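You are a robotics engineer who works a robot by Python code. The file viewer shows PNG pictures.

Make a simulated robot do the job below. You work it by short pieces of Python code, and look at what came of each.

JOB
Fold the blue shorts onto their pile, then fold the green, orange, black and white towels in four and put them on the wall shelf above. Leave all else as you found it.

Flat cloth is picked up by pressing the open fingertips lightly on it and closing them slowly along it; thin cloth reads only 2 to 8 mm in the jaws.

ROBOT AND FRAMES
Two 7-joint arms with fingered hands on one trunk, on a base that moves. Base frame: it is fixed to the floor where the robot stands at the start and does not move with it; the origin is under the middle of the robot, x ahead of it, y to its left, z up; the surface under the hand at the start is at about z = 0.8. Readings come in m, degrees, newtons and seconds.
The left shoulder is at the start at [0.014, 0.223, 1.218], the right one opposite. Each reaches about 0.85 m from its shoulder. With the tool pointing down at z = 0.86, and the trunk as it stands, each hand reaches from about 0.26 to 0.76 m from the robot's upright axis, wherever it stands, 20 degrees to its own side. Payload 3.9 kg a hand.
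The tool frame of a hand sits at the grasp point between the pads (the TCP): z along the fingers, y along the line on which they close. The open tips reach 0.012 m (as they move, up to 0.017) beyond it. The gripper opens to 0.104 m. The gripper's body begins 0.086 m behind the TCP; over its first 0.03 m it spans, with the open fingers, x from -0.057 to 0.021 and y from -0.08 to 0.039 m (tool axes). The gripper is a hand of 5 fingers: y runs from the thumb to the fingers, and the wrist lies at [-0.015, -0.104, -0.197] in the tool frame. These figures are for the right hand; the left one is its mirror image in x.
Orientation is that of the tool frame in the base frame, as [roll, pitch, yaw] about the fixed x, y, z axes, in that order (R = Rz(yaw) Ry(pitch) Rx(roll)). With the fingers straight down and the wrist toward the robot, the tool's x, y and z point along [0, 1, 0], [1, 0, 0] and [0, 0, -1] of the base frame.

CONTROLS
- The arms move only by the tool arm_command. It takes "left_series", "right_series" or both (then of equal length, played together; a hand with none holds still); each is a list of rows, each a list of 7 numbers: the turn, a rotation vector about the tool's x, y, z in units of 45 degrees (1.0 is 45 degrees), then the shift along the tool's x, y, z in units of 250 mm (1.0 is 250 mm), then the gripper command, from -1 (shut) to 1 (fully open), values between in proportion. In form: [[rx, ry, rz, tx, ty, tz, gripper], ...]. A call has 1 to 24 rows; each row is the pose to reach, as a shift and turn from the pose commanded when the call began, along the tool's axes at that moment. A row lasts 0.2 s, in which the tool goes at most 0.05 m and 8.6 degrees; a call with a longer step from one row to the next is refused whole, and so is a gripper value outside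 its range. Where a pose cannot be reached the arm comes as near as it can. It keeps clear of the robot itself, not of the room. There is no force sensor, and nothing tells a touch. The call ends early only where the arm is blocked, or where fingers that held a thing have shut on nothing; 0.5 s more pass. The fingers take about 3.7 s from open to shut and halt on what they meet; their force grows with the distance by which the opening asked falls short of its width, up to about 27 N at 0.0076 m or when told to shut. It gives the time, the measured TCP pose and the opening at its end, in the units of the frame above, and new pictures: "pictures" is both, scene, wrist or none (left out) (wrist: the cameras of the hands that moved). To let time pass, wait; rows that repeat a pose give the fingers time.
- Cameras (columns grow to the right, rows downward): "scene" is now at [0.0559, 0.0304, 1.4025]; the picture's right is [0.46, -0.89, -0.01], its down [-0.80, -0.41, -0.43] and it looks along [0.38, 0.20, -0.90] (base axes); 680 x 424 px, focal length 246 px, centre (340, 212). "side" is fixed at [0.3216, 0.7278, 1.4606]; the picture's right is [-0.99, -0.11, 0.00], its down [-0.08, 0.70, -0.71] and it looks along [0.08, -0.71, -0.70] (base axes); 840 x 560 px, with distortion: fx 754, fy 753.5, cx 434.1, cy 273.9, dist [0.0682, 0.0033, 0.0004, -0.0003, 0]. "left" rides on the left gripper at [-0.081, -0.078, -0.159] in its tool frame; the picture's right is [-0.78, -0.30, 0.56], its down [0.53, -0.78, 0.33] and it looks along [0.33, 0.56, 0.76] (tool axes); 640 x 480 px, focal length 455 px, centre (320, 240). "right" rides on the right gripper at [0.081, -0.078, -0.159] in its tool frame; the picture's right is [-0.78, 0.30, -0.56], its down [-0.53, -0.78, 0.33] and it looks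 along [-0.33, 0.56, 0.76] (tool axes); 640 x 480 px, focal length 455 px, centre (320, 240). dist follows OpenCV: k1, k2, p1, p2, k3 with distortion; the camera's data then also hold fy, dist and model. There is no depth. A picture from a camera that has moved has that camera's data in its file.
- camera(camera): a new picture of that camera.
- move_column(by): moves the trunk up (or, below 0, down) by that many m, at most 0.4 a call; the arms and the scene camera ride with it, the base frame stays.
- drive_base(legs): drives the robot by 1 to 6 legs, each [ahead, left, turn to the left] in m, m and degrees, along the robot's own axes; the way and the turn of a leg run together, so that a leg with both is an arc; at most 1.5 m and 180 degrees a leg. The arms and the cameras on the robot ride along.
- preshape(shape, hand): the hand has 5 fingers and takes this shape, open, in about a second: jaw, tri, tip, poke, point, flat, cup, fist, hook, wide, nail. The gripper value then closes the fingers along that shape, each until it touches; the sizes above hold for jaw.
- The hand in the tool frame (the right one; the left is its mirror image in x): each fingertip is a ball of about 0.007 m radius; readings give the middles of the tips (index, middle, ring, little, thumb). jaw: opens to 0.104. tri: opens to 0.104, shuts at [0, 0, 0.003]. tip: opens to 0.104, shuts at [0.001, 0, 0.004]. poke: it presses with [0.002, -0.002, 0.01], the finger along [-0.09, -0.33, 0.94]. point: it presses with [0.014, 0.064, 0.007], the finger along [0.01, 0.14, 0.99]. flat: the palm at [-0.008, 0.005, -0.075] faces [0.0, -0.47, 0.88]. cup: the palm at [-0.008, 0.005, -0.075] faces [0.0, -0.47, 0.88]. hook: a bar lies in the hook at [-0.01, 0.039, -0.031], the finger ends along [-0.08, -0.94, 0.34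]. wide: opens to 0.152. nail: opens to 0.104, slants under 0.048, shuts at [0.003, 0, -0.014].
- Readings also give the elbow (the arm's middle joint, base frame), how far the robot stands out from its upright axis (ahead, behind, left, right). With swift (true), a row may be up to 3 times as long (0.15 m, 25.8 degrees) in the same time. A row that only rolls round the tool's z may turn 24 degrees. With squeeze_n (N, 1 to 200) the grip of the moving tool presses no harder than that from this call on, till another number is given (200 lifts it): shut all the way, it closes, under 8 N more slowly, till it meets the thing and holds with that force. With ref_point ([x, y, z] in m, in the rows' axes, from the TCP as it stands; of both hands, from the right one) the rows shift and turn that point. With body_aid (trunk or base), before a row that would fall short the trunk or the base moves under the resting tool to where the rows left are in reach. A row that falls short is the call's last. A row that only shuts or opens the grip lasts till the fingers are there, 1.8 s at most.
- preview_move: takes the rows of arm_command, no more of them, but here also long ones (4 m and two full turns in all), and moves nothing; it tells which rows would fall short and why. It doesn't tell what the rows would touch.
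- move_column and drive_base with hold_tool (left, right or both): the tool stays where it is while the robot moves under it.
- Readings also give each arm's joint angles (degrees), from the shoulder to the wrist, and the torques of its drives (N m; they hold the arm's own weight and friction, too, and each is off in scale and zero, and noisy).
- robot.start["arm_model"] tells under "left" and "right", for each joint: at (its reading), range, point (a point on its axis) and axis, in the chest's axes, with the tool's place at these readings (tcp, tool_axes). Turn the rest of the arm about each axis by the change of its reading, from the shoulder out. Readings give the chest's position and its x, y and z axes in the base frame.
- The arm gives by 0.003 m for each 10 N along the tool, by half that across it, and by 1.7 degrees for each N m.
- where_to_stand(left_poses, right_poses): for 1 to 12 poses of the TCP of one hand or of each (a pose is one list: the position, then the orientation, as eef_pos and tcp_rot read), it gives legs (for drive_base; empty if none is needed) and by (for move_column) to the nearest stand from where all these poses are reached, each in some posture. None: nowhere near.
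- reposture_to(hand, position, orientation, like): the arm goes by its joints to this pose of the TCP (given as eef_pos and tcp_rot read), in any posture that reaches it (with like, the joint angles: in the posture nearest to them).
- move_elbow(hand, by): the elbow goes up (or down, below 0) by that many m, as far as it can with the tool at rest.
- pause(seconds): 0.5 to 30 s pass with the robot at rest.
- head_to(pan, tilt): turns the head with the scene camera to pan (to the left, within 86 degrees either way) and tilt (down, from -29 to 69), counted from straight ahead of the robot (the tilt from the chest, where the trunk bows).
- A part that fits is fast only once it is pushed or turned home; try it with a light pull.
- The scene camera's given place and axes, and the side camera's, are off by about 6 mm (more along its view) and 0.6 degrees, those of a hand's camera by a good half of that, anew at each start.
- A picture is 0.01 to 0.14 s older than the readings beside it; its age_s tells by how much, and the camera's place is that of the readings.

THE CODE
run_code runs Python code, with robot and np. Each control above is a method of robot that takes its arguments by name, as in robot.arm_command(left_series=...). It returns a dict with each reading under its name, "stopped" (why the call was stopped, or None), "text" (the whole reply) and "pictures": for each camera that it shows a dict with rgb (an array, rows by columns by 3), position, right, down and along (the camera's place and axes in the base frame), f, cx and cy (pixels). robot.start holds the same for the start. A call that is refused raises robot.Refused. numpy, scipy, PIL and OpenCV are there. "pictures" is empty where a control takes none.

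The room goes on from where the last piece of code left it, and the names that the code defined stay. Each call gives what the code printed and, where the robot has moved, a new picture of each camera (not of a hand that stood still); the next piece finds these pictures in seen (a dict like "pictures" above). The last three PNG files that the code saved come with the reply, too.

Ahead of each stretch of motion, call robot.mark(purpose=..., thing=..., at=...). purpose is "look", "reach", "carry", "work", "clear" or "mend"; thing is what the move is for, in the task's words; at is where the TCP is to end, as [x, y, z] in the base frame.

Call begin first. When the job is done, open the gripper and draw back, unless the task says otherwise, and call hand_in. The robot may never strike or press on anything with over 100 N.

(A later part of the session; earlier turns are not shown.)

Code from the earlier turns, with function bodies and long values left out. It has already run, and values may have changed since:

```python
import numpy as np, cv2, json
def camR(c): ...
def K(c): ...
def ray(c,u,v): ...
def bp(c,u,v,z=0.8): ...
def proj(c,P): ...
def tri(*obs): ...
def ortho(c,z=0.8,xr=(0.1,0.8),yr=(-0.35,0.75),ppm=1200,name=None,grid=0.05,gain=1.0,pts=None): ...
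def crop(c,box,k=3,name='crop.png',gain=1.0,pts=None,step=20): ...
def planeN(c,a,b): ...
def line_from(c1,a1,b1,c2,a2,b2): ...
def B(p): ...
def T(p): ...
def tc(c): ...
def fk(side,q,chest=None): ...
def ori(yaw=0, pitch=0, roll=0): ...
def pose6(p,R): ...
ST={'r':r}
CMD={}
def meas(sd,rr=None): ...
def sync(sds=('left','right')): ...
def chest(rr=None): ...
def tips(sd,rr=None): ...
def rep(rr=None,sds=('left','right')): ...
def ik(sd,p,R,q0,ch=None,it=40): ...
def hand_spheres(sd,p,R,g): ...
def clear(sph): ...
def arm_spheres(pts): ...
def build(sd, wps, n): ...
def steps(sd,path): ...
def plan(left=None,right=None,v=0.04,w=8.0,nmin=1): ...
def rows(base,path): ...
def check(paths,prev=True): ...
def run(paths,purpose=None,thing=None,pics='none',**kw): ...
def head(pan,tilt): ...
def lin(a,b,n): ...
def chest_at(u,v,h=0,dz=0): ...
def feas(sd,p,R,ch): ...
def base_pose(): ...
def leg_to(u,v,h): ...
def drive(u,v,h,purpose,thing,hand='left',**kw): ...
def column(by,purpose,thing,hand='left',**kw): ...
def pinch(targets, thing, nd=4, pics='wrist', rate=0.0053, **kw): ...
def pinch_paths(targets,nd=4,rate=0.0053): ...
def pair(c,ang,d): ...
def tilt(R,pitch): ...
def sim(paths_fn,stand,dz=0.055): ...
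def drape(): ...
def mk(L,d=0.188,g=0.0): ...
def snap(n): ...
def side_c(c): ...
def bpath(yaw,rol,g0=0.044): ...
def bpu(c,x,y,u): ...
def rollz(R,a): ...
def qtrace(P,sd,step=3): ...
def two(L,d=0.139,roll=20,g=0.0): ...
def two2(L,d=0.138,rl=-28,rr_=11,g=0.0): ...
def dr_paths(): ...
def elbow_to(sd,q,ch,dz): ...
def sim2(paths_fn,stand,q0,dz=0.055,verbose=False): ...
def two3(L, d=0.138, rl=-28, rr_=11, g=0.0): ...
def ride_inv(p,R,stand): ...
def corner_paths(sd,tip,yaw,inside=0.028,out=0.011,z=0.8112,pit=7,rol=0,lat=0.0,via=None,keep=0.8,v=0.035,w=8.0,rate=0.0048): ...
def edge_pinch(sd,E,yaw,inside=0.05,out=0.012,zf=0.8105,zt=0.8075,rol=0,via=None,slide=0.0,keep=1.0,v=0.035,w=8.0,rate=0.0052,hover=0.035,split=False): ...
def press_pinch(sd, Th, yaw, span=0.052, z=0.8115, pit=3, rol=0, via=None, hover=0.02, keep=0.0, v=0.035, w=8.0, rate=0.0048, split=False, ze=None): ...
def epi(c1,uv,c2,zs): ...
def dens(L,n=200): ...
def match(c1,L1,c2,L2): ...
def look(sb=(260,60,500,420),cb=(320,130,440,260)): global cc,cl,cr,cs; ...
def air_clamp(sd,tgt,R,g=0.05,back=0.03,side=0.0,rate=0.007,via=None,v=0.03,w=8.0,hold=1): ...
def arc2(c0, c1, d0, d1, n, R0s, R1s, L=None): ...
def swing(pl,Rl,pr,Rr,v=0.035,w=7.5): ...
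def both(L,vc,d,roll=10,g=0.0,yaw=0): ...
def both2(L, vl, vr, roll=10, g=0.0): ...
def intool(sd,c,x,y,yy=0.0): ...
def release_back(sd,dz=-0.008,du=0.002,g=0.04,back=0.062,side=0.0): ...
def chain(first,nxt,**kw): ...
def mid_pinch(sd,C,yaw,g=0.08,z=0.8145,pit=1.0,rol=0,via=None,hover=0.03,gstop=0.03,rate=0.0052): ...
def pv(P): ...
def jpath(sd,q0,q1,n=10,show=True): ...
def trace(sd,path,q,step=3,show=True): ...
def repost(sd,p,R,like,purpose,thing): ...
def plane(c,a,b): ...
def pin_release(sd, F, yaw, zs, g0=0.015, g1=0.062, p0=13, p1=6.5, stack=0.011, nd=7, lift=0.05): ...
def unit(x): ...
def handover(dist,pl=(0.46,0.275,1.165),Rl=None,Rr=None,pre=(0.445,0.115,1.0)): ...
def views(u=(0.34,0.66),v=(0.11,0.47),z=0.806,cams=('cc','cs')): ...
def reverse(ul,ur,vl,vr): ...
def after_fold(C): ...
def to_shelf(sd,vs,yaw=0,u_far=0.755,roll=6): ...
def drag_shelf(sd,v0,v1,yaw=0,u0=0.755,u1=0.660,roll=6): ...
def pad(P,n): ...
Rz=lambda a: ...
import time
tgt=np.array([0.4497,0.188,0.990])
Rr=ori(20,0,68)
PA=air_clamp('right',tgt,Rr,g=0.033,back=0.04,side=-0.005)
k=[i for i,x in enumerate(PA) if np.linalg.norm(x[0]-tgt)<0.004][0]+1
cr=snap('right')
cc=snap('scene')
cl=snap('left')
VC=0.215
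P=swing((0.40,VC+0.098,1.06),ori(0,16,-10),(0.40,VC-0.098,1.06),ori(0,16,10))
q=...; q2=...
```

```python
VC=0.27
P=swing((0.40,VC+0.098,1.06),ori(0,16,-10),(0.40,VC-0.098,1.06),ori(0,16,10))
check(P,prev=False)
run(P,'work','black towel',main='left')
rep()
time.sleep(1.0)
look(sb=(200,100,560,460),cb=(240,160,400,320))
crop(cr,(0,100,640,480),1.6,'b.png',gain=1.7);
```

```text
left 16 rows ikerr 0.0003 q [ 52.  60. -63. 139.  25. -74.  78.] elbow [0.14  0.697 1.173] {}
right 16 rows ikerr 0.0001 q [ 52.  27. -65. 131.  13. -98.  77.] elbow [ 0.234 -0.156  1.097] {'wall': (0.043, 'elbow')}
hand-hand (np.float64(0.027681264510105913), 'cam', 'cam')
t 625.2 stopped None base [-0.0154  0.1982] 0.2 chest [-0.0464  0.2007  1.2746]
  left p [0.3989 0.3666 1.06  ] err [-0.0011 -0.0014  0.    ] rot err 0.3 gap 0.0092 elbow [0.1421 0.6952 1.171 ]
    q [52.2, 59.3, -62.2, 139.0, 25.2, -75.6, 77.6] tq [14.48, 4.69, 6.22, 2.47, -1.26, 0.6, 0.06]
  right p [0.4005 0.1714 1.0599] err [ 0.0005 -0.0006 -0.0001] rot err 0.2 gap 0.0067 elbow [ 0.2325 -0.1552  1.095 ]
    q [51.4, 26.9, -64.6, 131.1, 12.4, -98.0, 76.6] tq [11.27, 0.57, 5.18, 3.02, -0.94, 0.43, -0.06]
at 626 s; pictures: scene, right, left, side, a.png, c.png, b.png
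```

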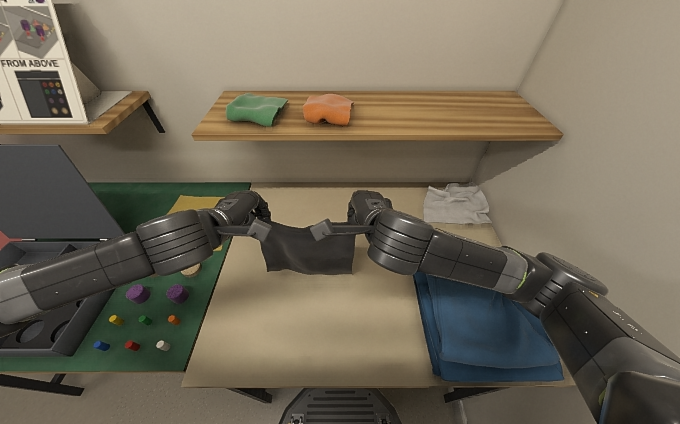

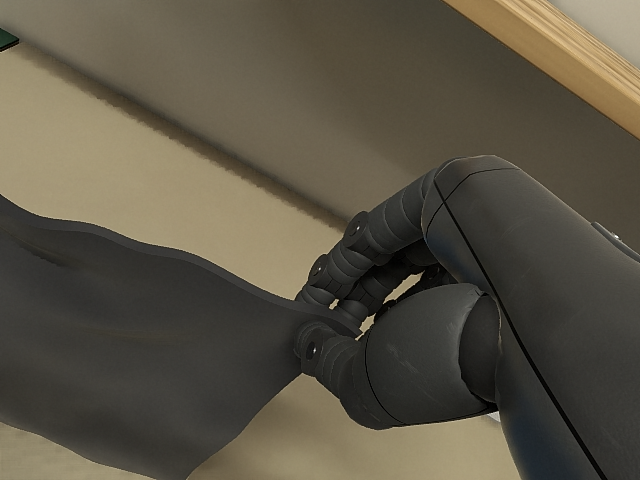

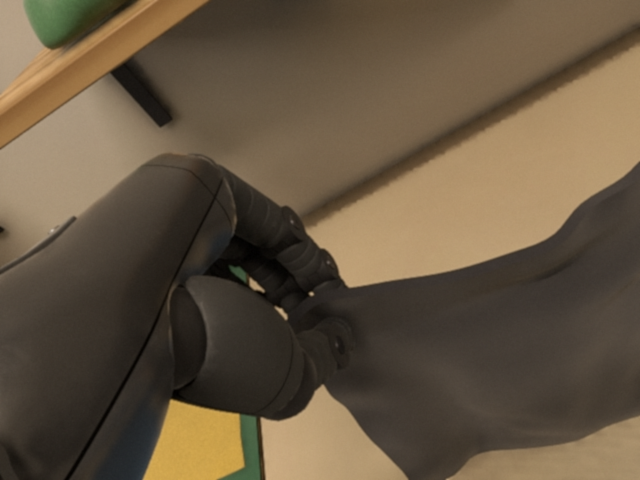

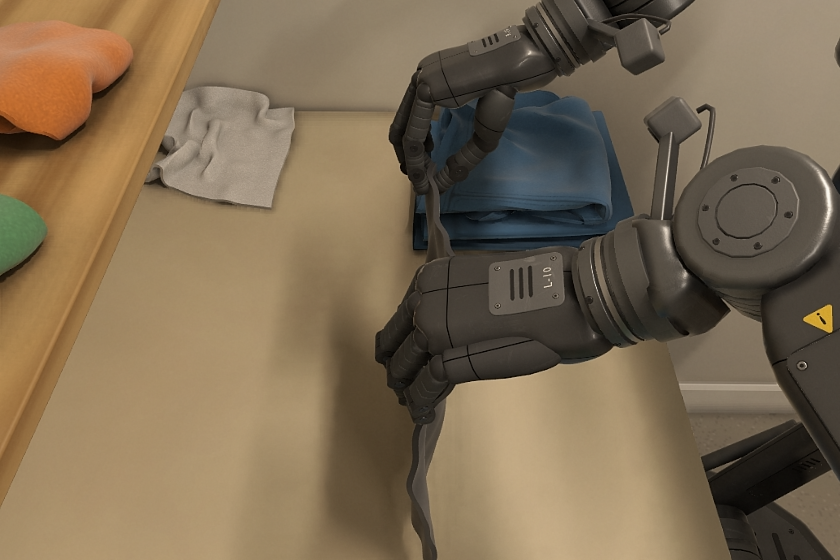

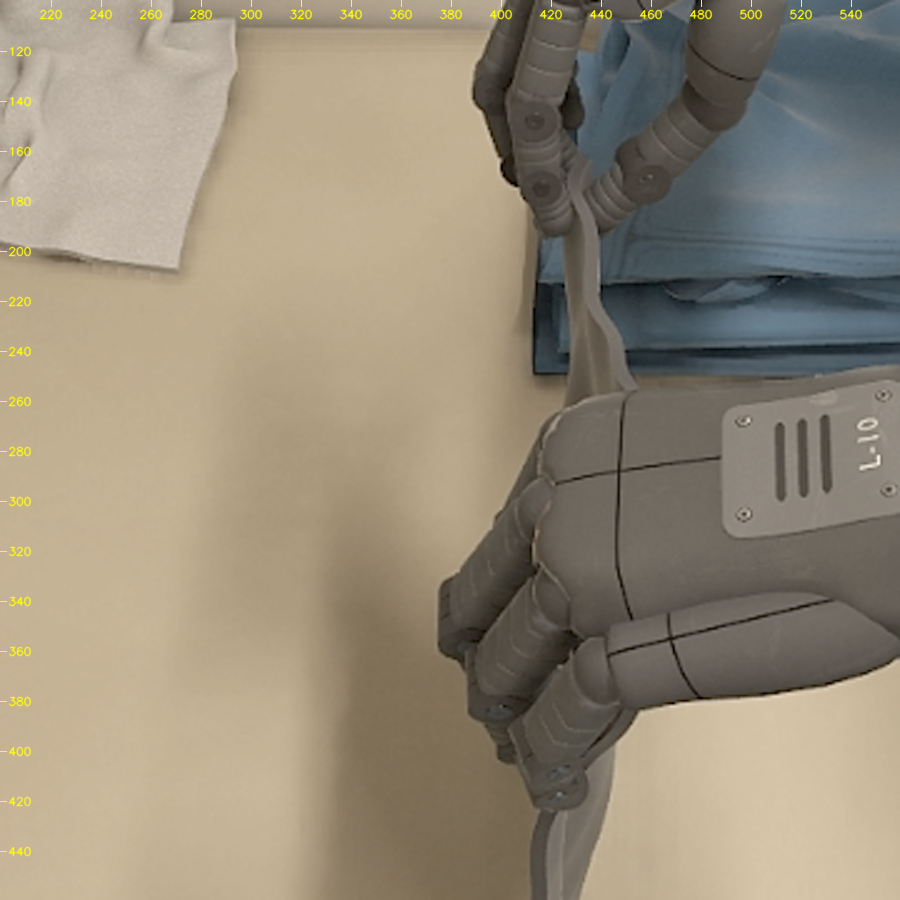

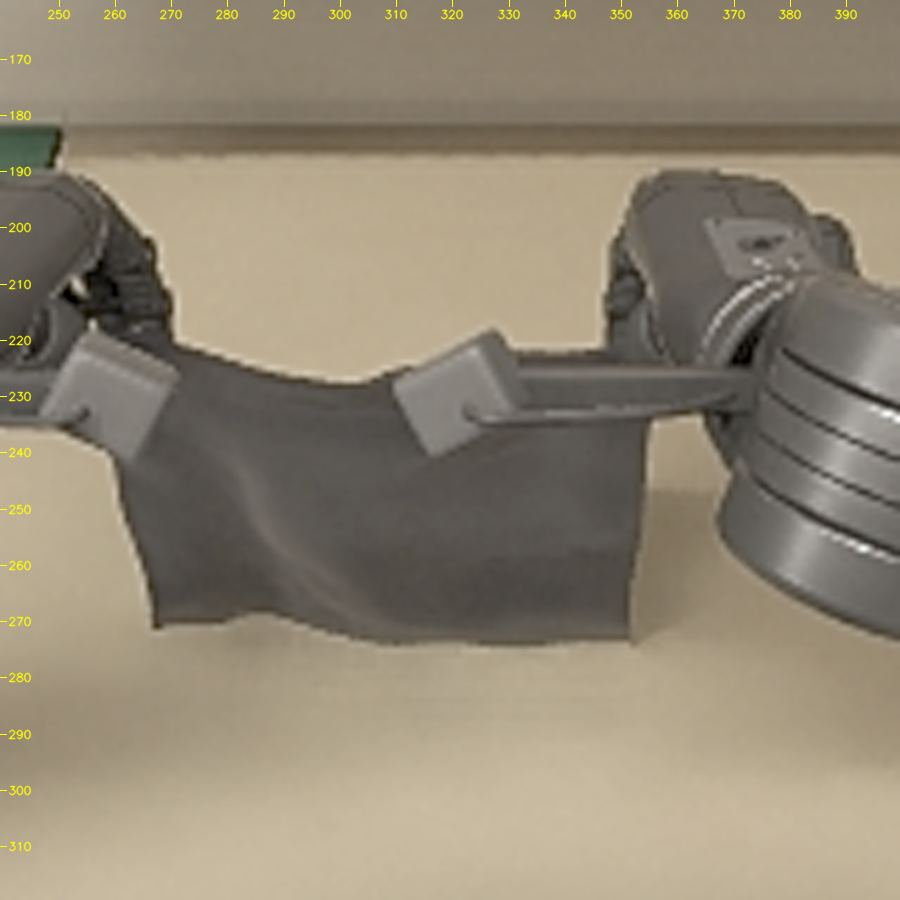

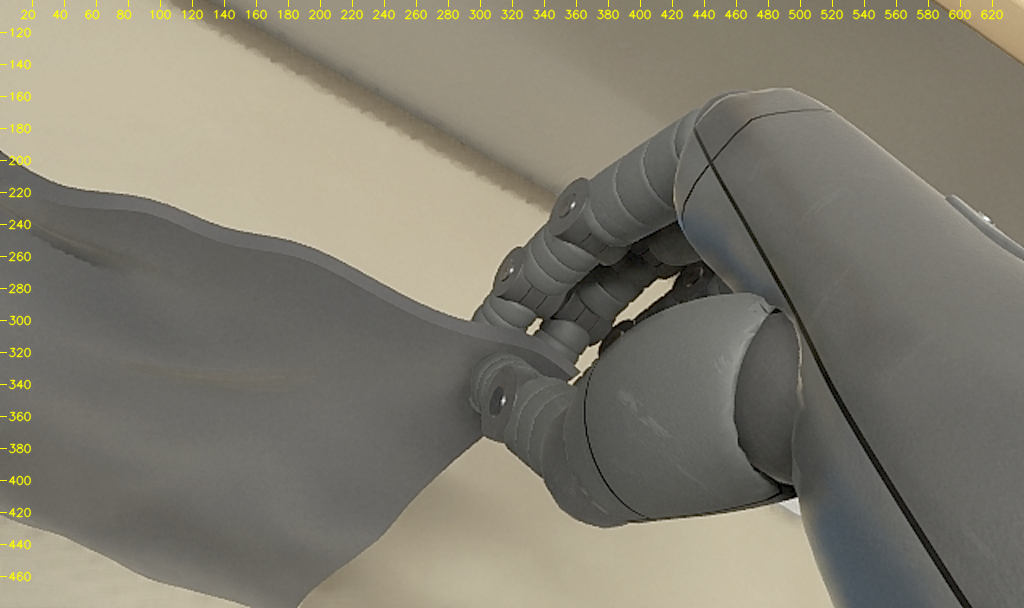

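```python
print(bpu(cc,267,271,0.405).round(3),bpu(cc,351.5,273,0.40).round(3),tri((cc,351.5,273),(cr,186,480)))
P=plan(**both([(0.405,1.012,16),(0.445,0.995,16),(0.51,0.955,14),(0.58,0.903,14)],VC,0.199),v=0.022)
check(P)
```

```text
[0.405 0.411 0.84 ] [0.4   0.168 0.838] (array([0.3954, 0.1654, 0.8518]), [0.0039, 0.0039])
left 15 rows ikerr 0.0002 q [ 51.  39. -70.  86.  21. -43.  66.] elbow [0.205 0.613 1.112] {}
right 15 rows ikerr 0.0003 q [ 51.  19. -68.  80.  11. -55.  70.] elbow [ 0.241 -0.113  1.08 ] {}
hand-hand (np.float64(0.028623113969490743), 'cam', 'cam')
preview: every row is in reach
left fingertips at the last pose, as now bent (base frame): [[0.544, 0.429, 0.904], [0.542, 0.445, 0.902], [0.537, 0.461, 0.901], [0.535, 0.478, 0.91], [0.529, 0.433, 0.902]]
right fingertips at the last pose, as now bent (base frame): [[0.566, 0.244, 0.902], [0.567, 0.228, 0.899], [0.566, 0.211, 0.898], [0.568, 0.193, 0.908], [0.553, 0.237, 0.9]]
at 626 s; pictures: scene, side
```

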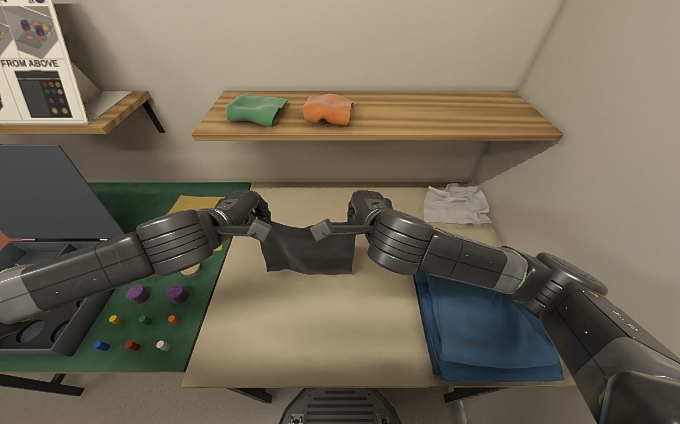

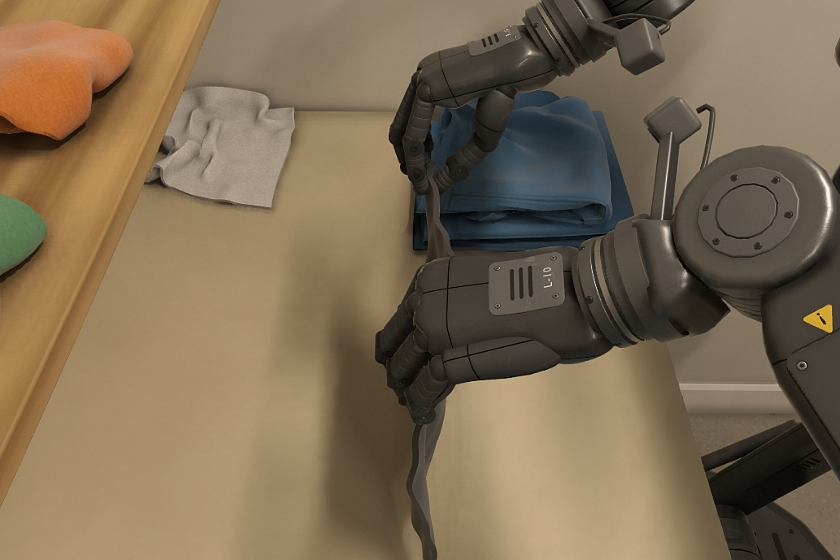

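```python
P=plan(**both([(0.407,1.018,16),(0.447,0.997,16),(0.51,0.956,14),(0.58,0.903,14)],VC,0.199),v=0.022)
run(P,'work','black towel',main='left')
rep()
look(sb=None,cb=None)
views(u=(0.34,0.66),v=(0.09,0.45),cams=('cc','cs','cr'))
```

```text
t 629.5 stopped None base [-0.0154  0.1982] 0.2 chest [-0.0447  0.2006  1.2741]
  left p [0.5796 0.3673 0.9035] err [-0.0004 -0.0022  0.0005] rot err 0.3 gap 0.0092 elbow [0.205  0.6133 1.113 ]
    q [51.3, 38.9, -69.8, 87.1, 21.1, -43.9, 66.2] tq [20.36, 4.27, 7.44, 4.23, -0.89, 0.8, 0.05]
  right p [0.581  0.1705 0.9021] err [ 0.001  -0.     -0.0009] rot err 0.3 gap 0.0067 elbow [ 0.2402 -0.1148  1.08  ]
    q [50.5, 19.4, -68.2, 80.4, 11.0, -54.9, 70.2] tq [14.45, 0.13, 6.1, 4.63, -0.85, 0.4, 0.03]
at 630 s; pictures: scene, right, left, side, a.png, b.png, c.png
```

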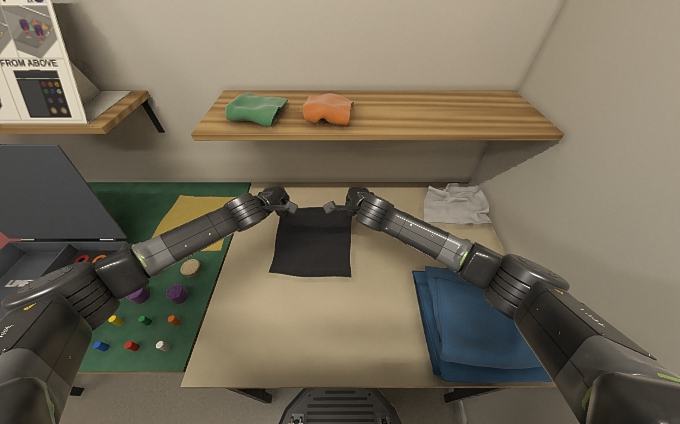

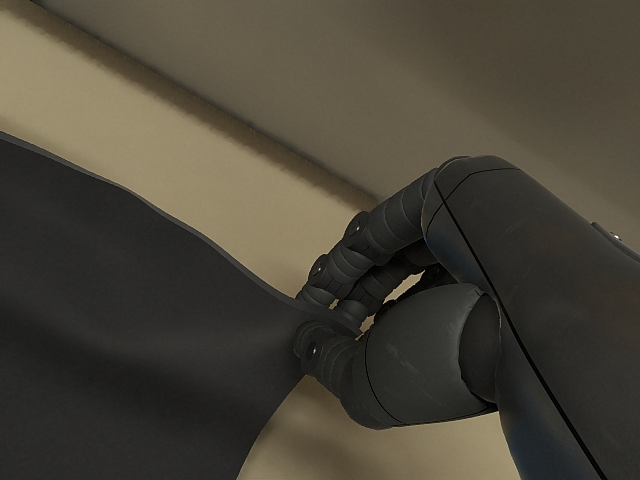

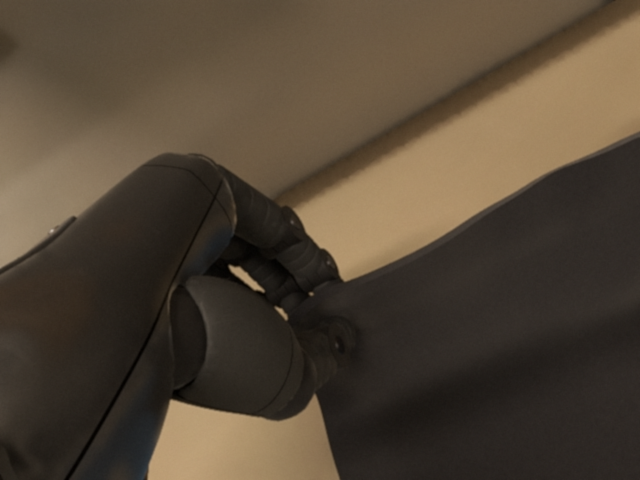

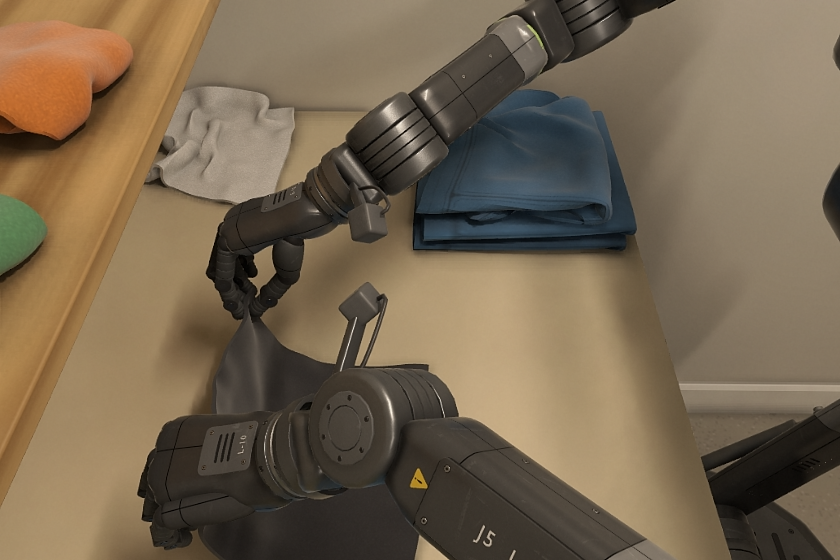

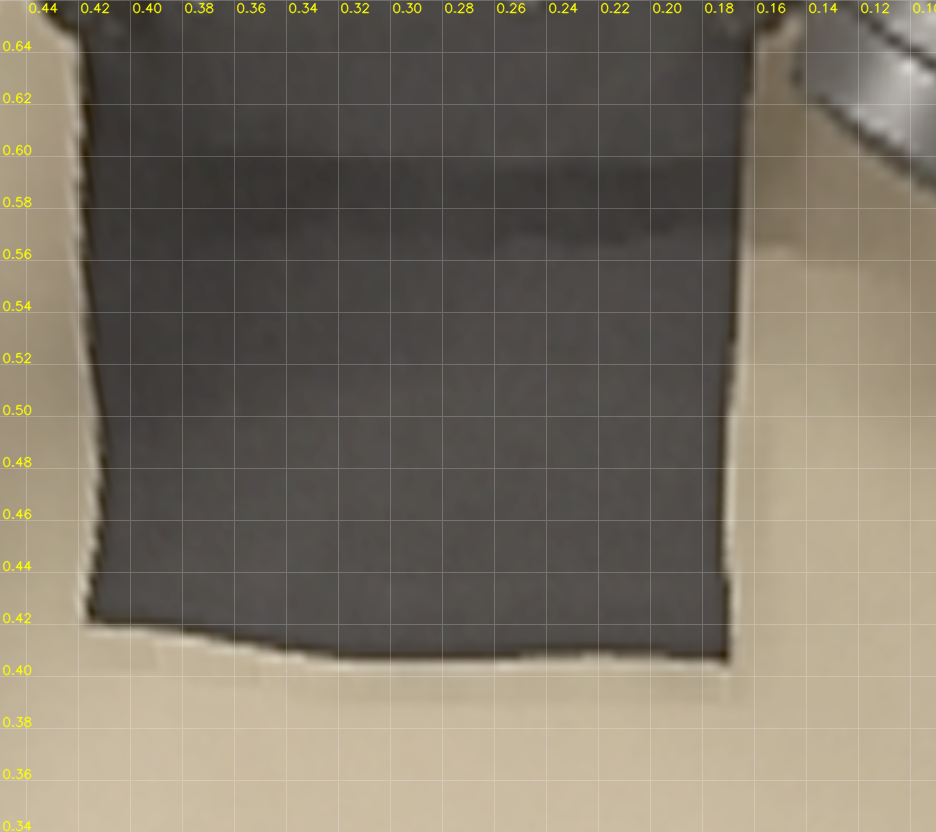

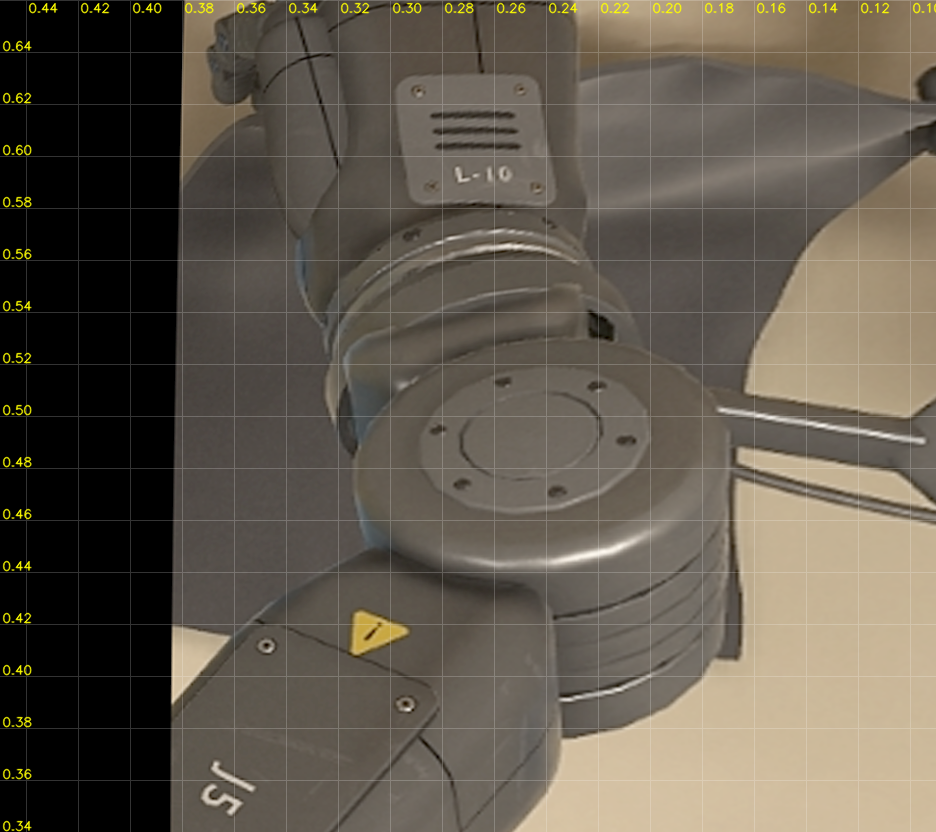

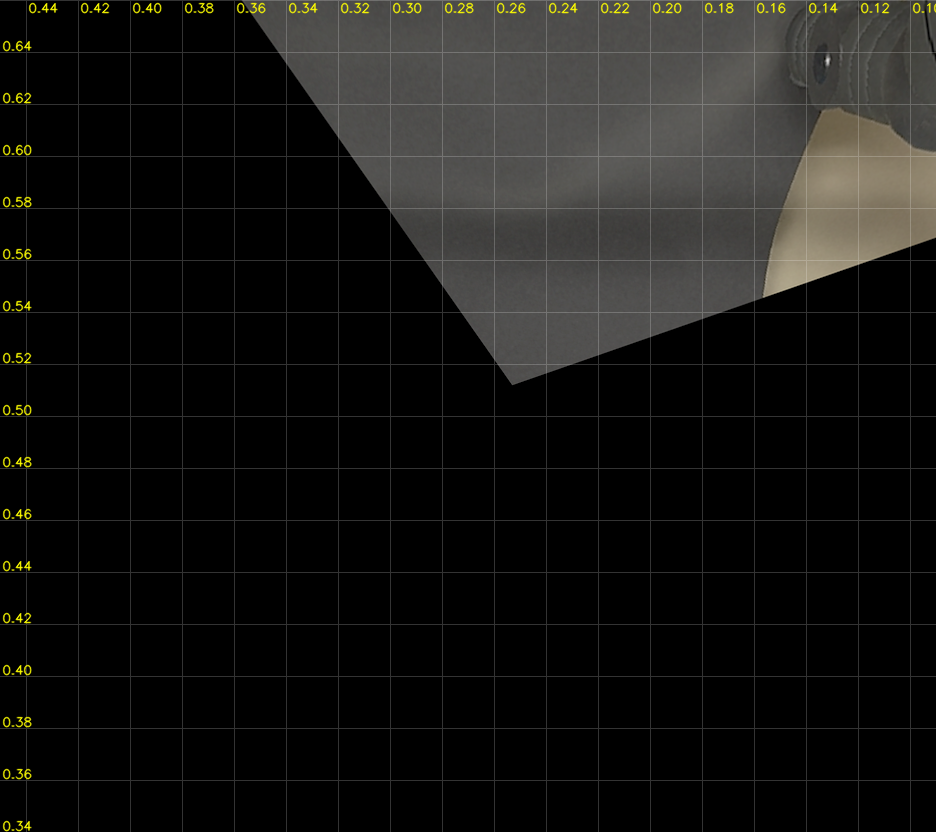

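```python
crop(cr,(230,230,420,420),4.5,'a.png',gain=2.0,step=10);crop(cl,(230,230,420,420),4.5,'b.png',gain=2.0,step=10)
for xy in [(250,275),(280,296),(300,305),(330,313),(350,324),(361,332),(303,375),(280,403),(255,440)]: print('R',xy,intool('right',cr,*xy))
for xy in [(400,258),(370,273),(345,283),(315,290),(295,305),(288,320),(318,395),(328,440)]: print('L',xy,intool('left',cl,*xy))
```

```text
R (250, 275) [ 0.036   0.     -0.0065]
R (280, 296) [ 0.0206  0.     -0.0046]
R (300, 305) [ 0.0121  0.     -0.007 ]
R (330, 313) [ 0.0022  0.     -0.0146]
R (350, 324) [-0.0075  0.     -0.0156]
R (361, 332) [-0.014   0.     -0.0149]
R (303, 375) [-0.0354  0.      0.0614]
R (280, 403) [-0.0623  0.      0.1313]
R (255, 440) [-0.1286  0.      0.2909]
L (400, 258) [-0.0444  0.     -0.0149]
L (370, 273) [-0.0323  0.     -0.0173]
L (345, 283) [-0.0231  0.     -0.0209]
L (315, 290) [-0.0141  0.     -0.0284]
L (295, 305) [-0.0035  0.     -0.0271]
L (288, 320) [ 0.0055  0.     -0.0203]
L (318, 395) [0.0589 0.     0.0746]
L (328, 440) [0.128  0.     0.1851]
at 630 s; pictures: a.png, b.png
```

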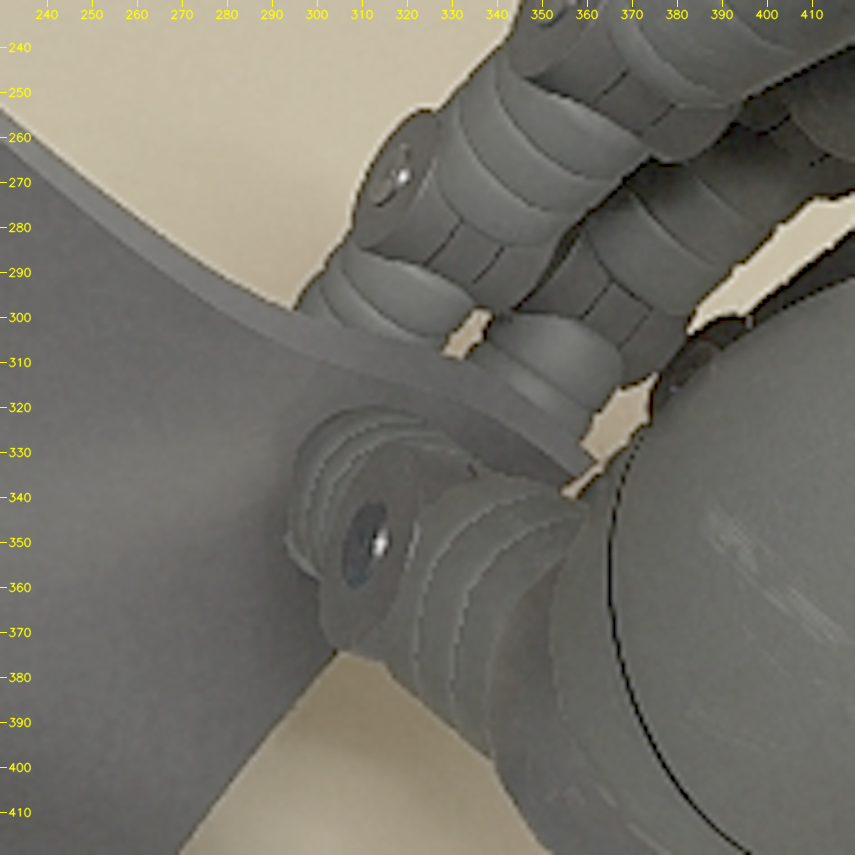

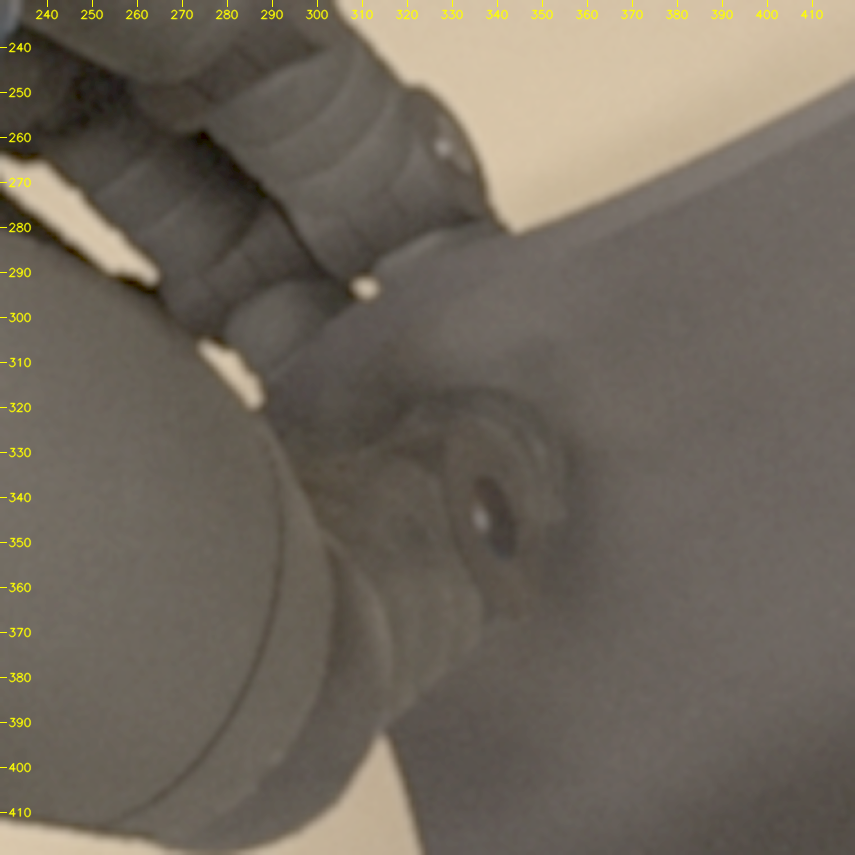

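```python
P=reverse(0.449,0.434,0.380,0.181)
check(P,prev=False)
run(P,'work','black towel',main='left')
rep()
look(sb=None,cb=None)
views(u=(0.34,0.62),v=(0.11,0.47),cams=('cc','cs','cr'))
```

```text
left 12 rows ikerr 0.0002 q [ 13.  44. -57. 101. -50. -40. 107.] elbow [0.06  0.638 1.035] {'table': (0.046, 'th')}
right 12 rows ikerr 0.0000 q [ 25.  24. -77.  96. -47. -60. 101.] elbow [ 0.127 -0.141  0.999] {'table': (0.046, 'th'), 'pile': (0.03, 'fore')}
hand-hand (np.float64(0.030710607164445777), 'cam', 'cam')
t 633.4 stopped None base [-0.0154  0.1982] 0.2 chest [-0.0472  0.2006  1.2747]
  left p [0.4483 0.3785 0.8343] err [-0.0007 -0.0015  0.0003] rot err 0.2 gap 0.0092 elbow [0.0608 0.6373 1.037 ]
    q [13.6, 43.8, -58.0, 100.9, -49.9, -39.8, 106.7] tq [11.7, 7.88, 4.9, 6.55, -0.96, -0.08, 0.01]
  right p [0.4343 0.1809 0.8323] err [ 0.0003 -0.0001 -0.0017] rot err 0.3 gap 0.0067 elbow [ 0.1255 -0.1406  0.999 ]
    q [24.7, 24.4, -76.3, 95.7, -46.6, -59.7, 101.2] tq [9.03, -0.61, 4.08, 5.59, -1.06, -0.05, -0.02]
at 633 s; pictures: scene, right, left, side, a.png, b.png, c.png
```

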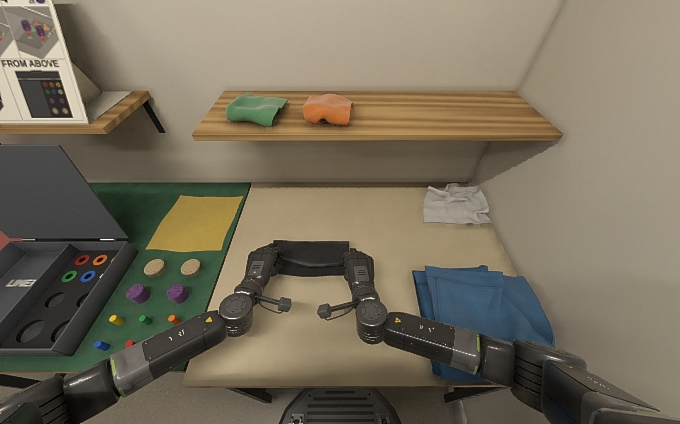

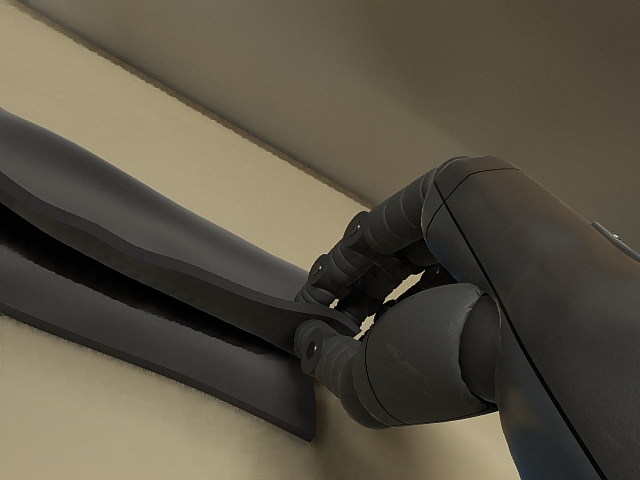

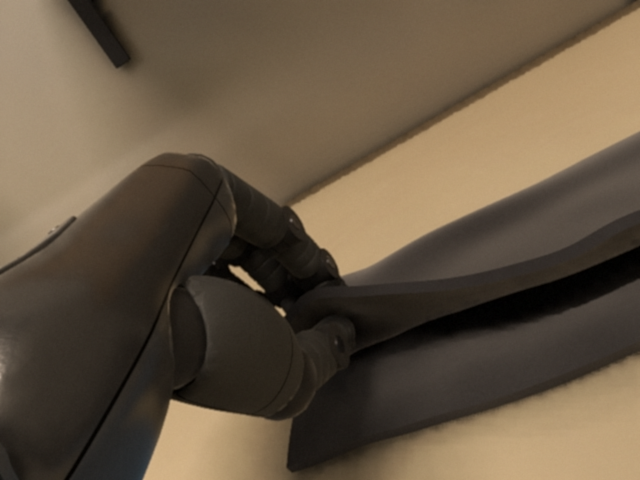

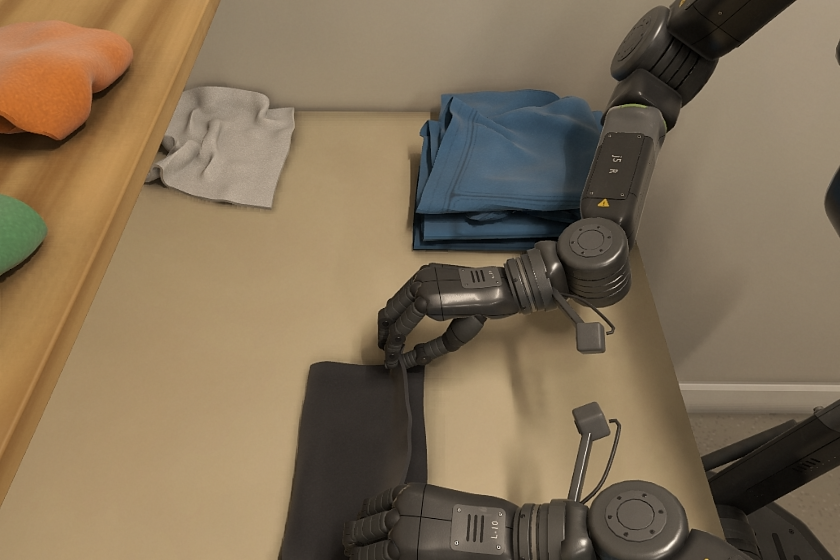

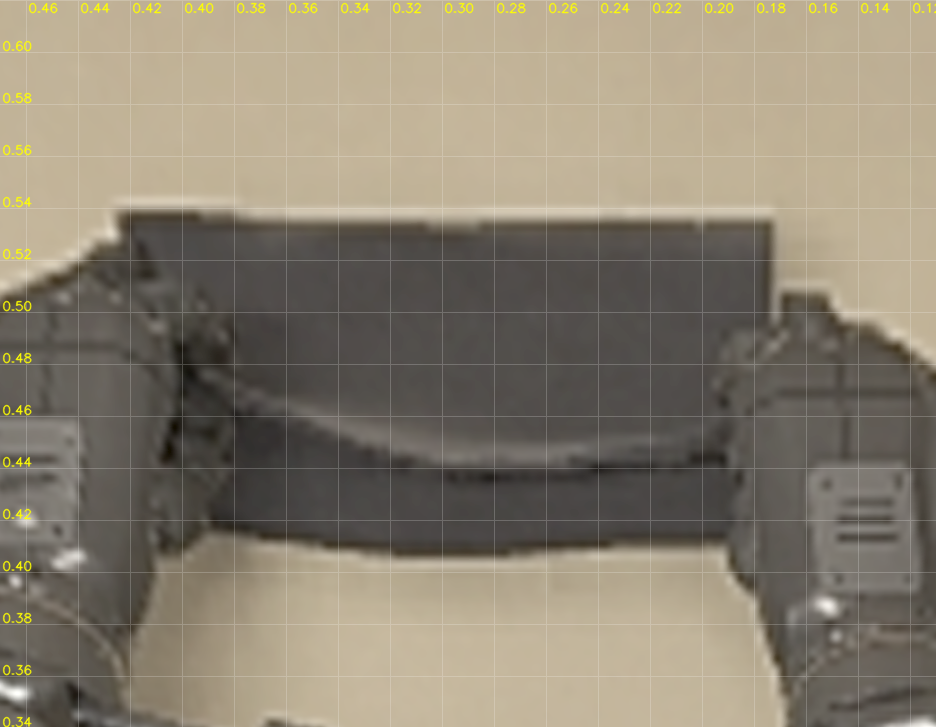

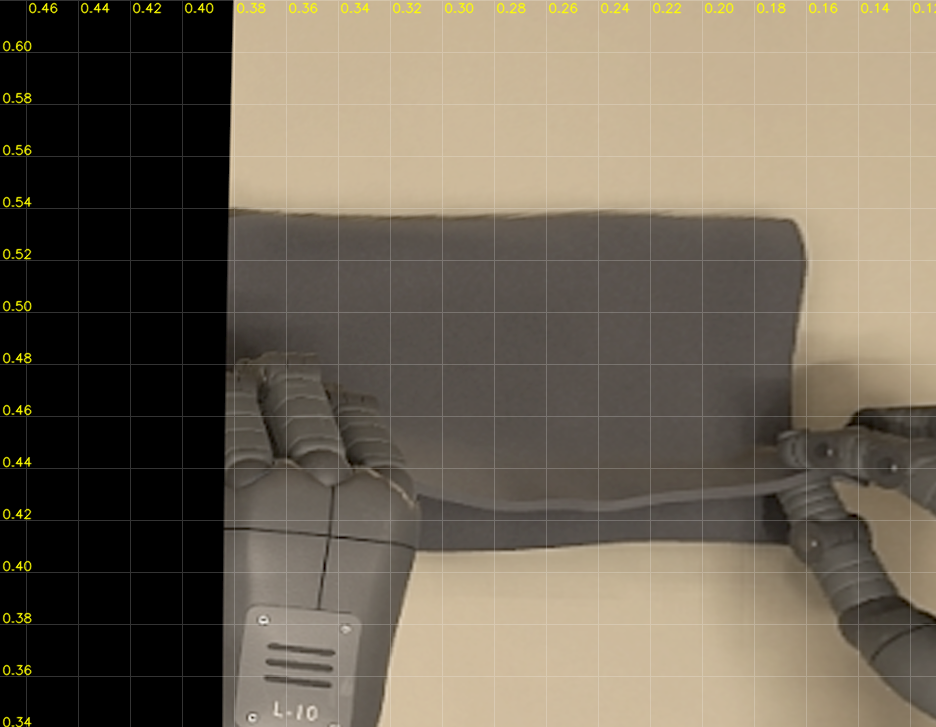

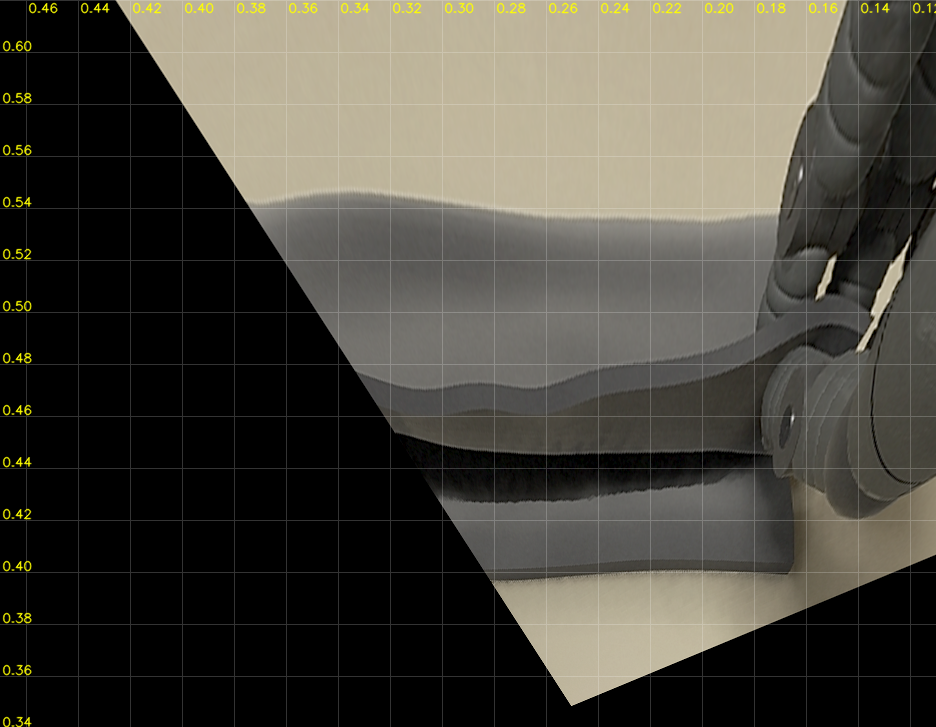

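```python
def after_fold_r(C):
    return plan(right=[((C[0]-0.075,C[1]-0.10,0.895),ori(3,14,0),0.058),((C[0]-0.04,C[1]-0.06,0.915),ori(45,-2,-8),0.07),((C[0]-0.008,C[1]-0.015,0.895),ori(86,0,-4),0.08)],
                left=[((0.39,0.42,0.895),ori(-3,26,-16),0.05),((0.41,0.46,0.97),ori(2,14,-42),0.05),((0.43,0.47,1.02),ori(5,8,-58),0.05)],v=0.035)
P0={'left':release_back('left',side=0.004,back=0.068,du=0.007,dz=-0.006),'right':release_back('right',side=-0.004,back=0.07,du=0.001,dz=-0.005)}
P=chain(P0,lambda:after_fold_r((0.471,0.293)))
check(P)
q=ST['r']['left_joint angles'];q2=ST['r']['right_joint angles']
for (p,R,g),(p2,R2,g2) in list(zip(P['left'],P['right']))[::2]:
    q,e=ik('left',p,R,q);q2,e2=ik('right',p2,R2,q2);print(q.round(0),q2.round(0),fk('right',q2,chest())[2][3].round(3),p2.round(3))
```

```text
left 27 rows ikerr 0.0002 q [ 44.  80. -72. 106.   3.  14. 130.] elbow [0.047 0.743 1.226] {'table': (0.04, 'th')}
right 27 rows ikerr 0.0001 q [ 59.  11. -74.  71.  77. -55. -37.] elbow [ 0.274 -0.067  1.114] {'table': (0.041, 'th'), 'shelf': (0.079, 'wrist'), 'pile': (0.028, 'fore')}
hand-hand (np.float64(0.0329873282920644), 'cam', 'cam')
preview: every row is in reach
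left fingertips at the last pose, as now bent (base frame): [[0.383, 0.513, 1.025], [0.382, 0.522, 1.012], [0.379, 0.532, 0.999], [0.378, 0.551, 0.992], [0.368, 0.515, 1.02]]
right fingertips at the last pose, as now bent (base frame): [[0.422, 0.34, 0.891], [0.439, 0.339, 0.892], [0.455, 0.336, 0.896], [0.47, 0.34, 0.909], [0.428, 0.326, 0.894]]
[ 14.  43. -58.  98. -51. -39. 108.] [ 25.  24. -76.  95. -47. -59. 102.] [ 0.124 -0.139  0.998] [0.435 0.181 0.829]
[ 13.  44. -58. 100. -50. -39. 107.] [ 24.  25. -77.  96. -47. -60. 101.] [ 0.121 -0.142  0.998] [0.428 0.18  0.833]
[ 13.  45. -58. 102. -50. -40. 107.] [ 24.  25. -77.  98. -47. -61. 100.] [ 0.118 -0.145  0.998] [0.42  0.18  0.838]
[ 12.  46. -58. 104. -50. -41. 107.] [ 23.  26. -77. 100. -47. -62. 100.] [ 0.115 -0.148  0.998] [0.413 0.179 0.842]
[  8.  49. -58. 110. -52. -44. 107.] [ 20.  28. -78. 106. -49. -66.  98.] [ 0.099 -0.158  0.996] [0.381 0.177 0.85 ]
[  9.  54. -57. 114. -44. -42. 106.] [ 24.  26. -76. 111. -35. -71.  86.] [ 0.117 -0.151  1.001] [0.385 0.181 0.868]
[ 12.  61. -57. 118. -35. -37. 105.] [ 29.  23. -72. 113. -19. -80.  75.] [ 0.147 -0.132  1.007] [0.392 0.188 0.888]
[ 15.  68. -57. 120. -25. -30. 106.] [ 35.  21. -71. 112.  -4. -82.  64.] [ 0.178 -0.121  1.024] [0.401 0.198 0.9  ]
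[ 16.  73. -55. 119. -19. -20. 112.] [ 42.  21. -71. 109.  10. -77.  51.] [ 0.206 -0.124  1.049] [0.413 0.211 0.909]
[ 20.  77. -55. 116. -11. -10. 115.] [ 49.  20. -72. 103.  26. -72.  35.] [ 0.235 -0.116  1.076] [0.425 0.226 0.914]
[ 31.  79. -63. 112.  -2.  -1. 116.] [ 54.  19. -74.  96.  39. -64.  18.] [ 0.252 -0.11   1.096] [0.437 0.241 0.914]
[ 37.  80. -68. 110.   2.   5. 120.] [ 57.  17. -75.  88.  54. -56.  -1.] [ 0.263 -0.103  1.108] [0.448 0.255 0.91 ]
[ 42.  81. -71. 107.   3.  10. 125.] [ 59.  15. -76.  79.  68. -53. -21.] [ 0.271 -0.087  1.115] [0.456 0.268 0.902]
[ 44.  80. -72. 106.   3.  14. 129.] [ 60.  11. -75.  71.  77. -54. -37.] [ 0.275 -0.067  1.116] [0.463 0.278 0.895]
at 633 s; pictures: scene, side
```

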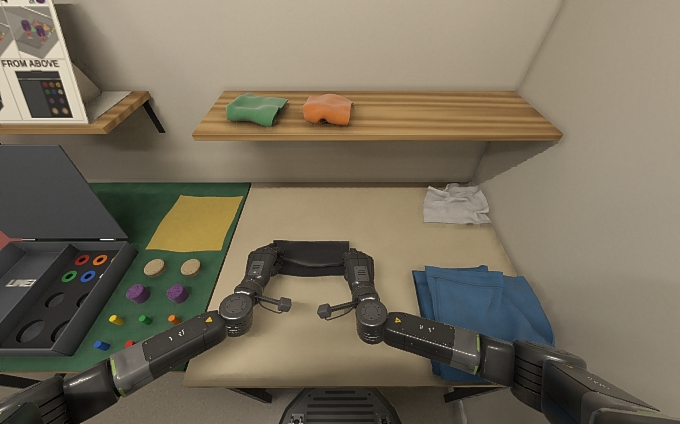

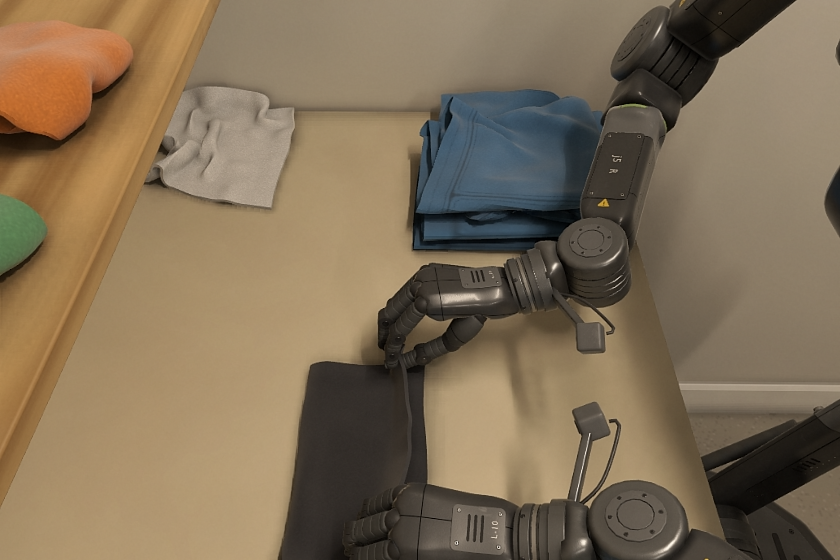

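```python
def after_fold_r(C):
    return plan(right=[((C[0]-0.075,C[1]-0.10,0.895),ori(3,14,0),0.058),((C[0]-0.04,C[1]-0.06,0.915),ori(45,-2,-8),0.07),((C[0]-0.008,C[1]-0.015,0.895),ori(86,0,-4),0.08)],
                left=[((0.39,0.42,0.895),ori(-3,20,-10),0.05),((0.42,0.46,0.95),ori(0,6,-18),0.05),((0.44,0.47,1.0),ori(4,2,-30),0.05)],v=0.035)
P=chain(P0,lambda:after_fold_r((0.471,0.293)))
check(P)
q=ST['r']['left_joint angles']
for (p,R,g) in P['left'][::2]:
    q,e=ik('left',p,R,q);print(q.round(0),fk('left',q,chest())[2][3].round(3),p.round(3))
```

```text
left 27 rows ikerr 0.0002 q [ 49.  75. -65. 113.  64. -33.  57.] elbow [0.072 0.736 1.216] {'table': (0.04, 'th')}
right 27 rows ikerr 0.0001 q [ 59.  11. -74.  71.  77. -55. -37.] elbow [ 0.274 -0.067  1.114] {'table': (0.041, 'th'), 'shelf': (0.079, 'wrist'), 'pile': (0.028, 'fore')}
hand-hand (np.float64(0.0329873282920644), 'cam', 'cam')
preview: every row is in reach
left fingertips at the last pose, as now bent (base frame): [[0.394, 0.513, 1.001], [0.39, 0.527, 0.994], [0.385, 0.541, 0.987], [0.383, 0.561, 0.99], [0.378, 0.516, 1.0]]
right fingertips at the last pose, as now bent (base frame): [[0.422, 0.34, 0.891], [0.439, 0.339, 0.892], [0.455, 0.336, 0.896], [0.47, 0.34, 0.909], [0.428, 0.326, 0.894]]
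[ 14.  43. -58.  98. -51. -39. 108.] [0.064 0.633 1.033] [0.456 0.38  0.828]
[ 13.  44. -58. 100. -50. -39. 107.] [0.06  0.637 1.036] [0.449 0.381 0.832]
[ 13.  45. -58. 102. -50. -40. 107.] [0.056 0.641 1.039] [0.441 0.381 0.837]
[ 12.  46. -58. 104. -50. -41. 107.] [0.052 0.645 1.042] [0.434 0.382 0.841]
[  8.  49. -58. 110. -52. -44. 107.] [0.035 0.658 1.05 ] [0.404 0.384 0.849]
[  9.  52. -58. 113. -43. -44. 103.] [0.037 0.672 1.066] [0.398 0.391 0.858]
[ 13.  57. -59. 118. -32. -44.  98.] [0.044 0.688 1.089] [0.392 0.402 0.871]
[ 18.  62. -61. 121. -17. -44.  91.] [0.053 0.704 1.118] [0.39  0.414 0.887]
[ 25.  67. -62. 123.  -2. -42.  86.] [0.06  0.718 1.148] [0.393 0.429 0.907]
[ 33.  71. -63. 121.  17. -39.  78.] [0.067 0.726 1.175] [0.406 0.447 0.928]
[ 42.  72. -65. 118.  37. -38.  68.] [0.076 0.73  1.193] [0.42  0.46  0.949]
[ 45.  74. -65. 116.  48. -35.  63.] [0.074 0.733 1.204] [0.428 0.466 0.969]
[ 47.  75. -65. 114.  58. -34.  60.] [0.073 0.735 1.212] [0.435 0.469 0.987]
[ 49.  75. -65. 113.  64. -33.  57.] [0.072 0.736 1.216] [0.44 0.47 1.  ]
at 633 s; pictures: scene, side
```

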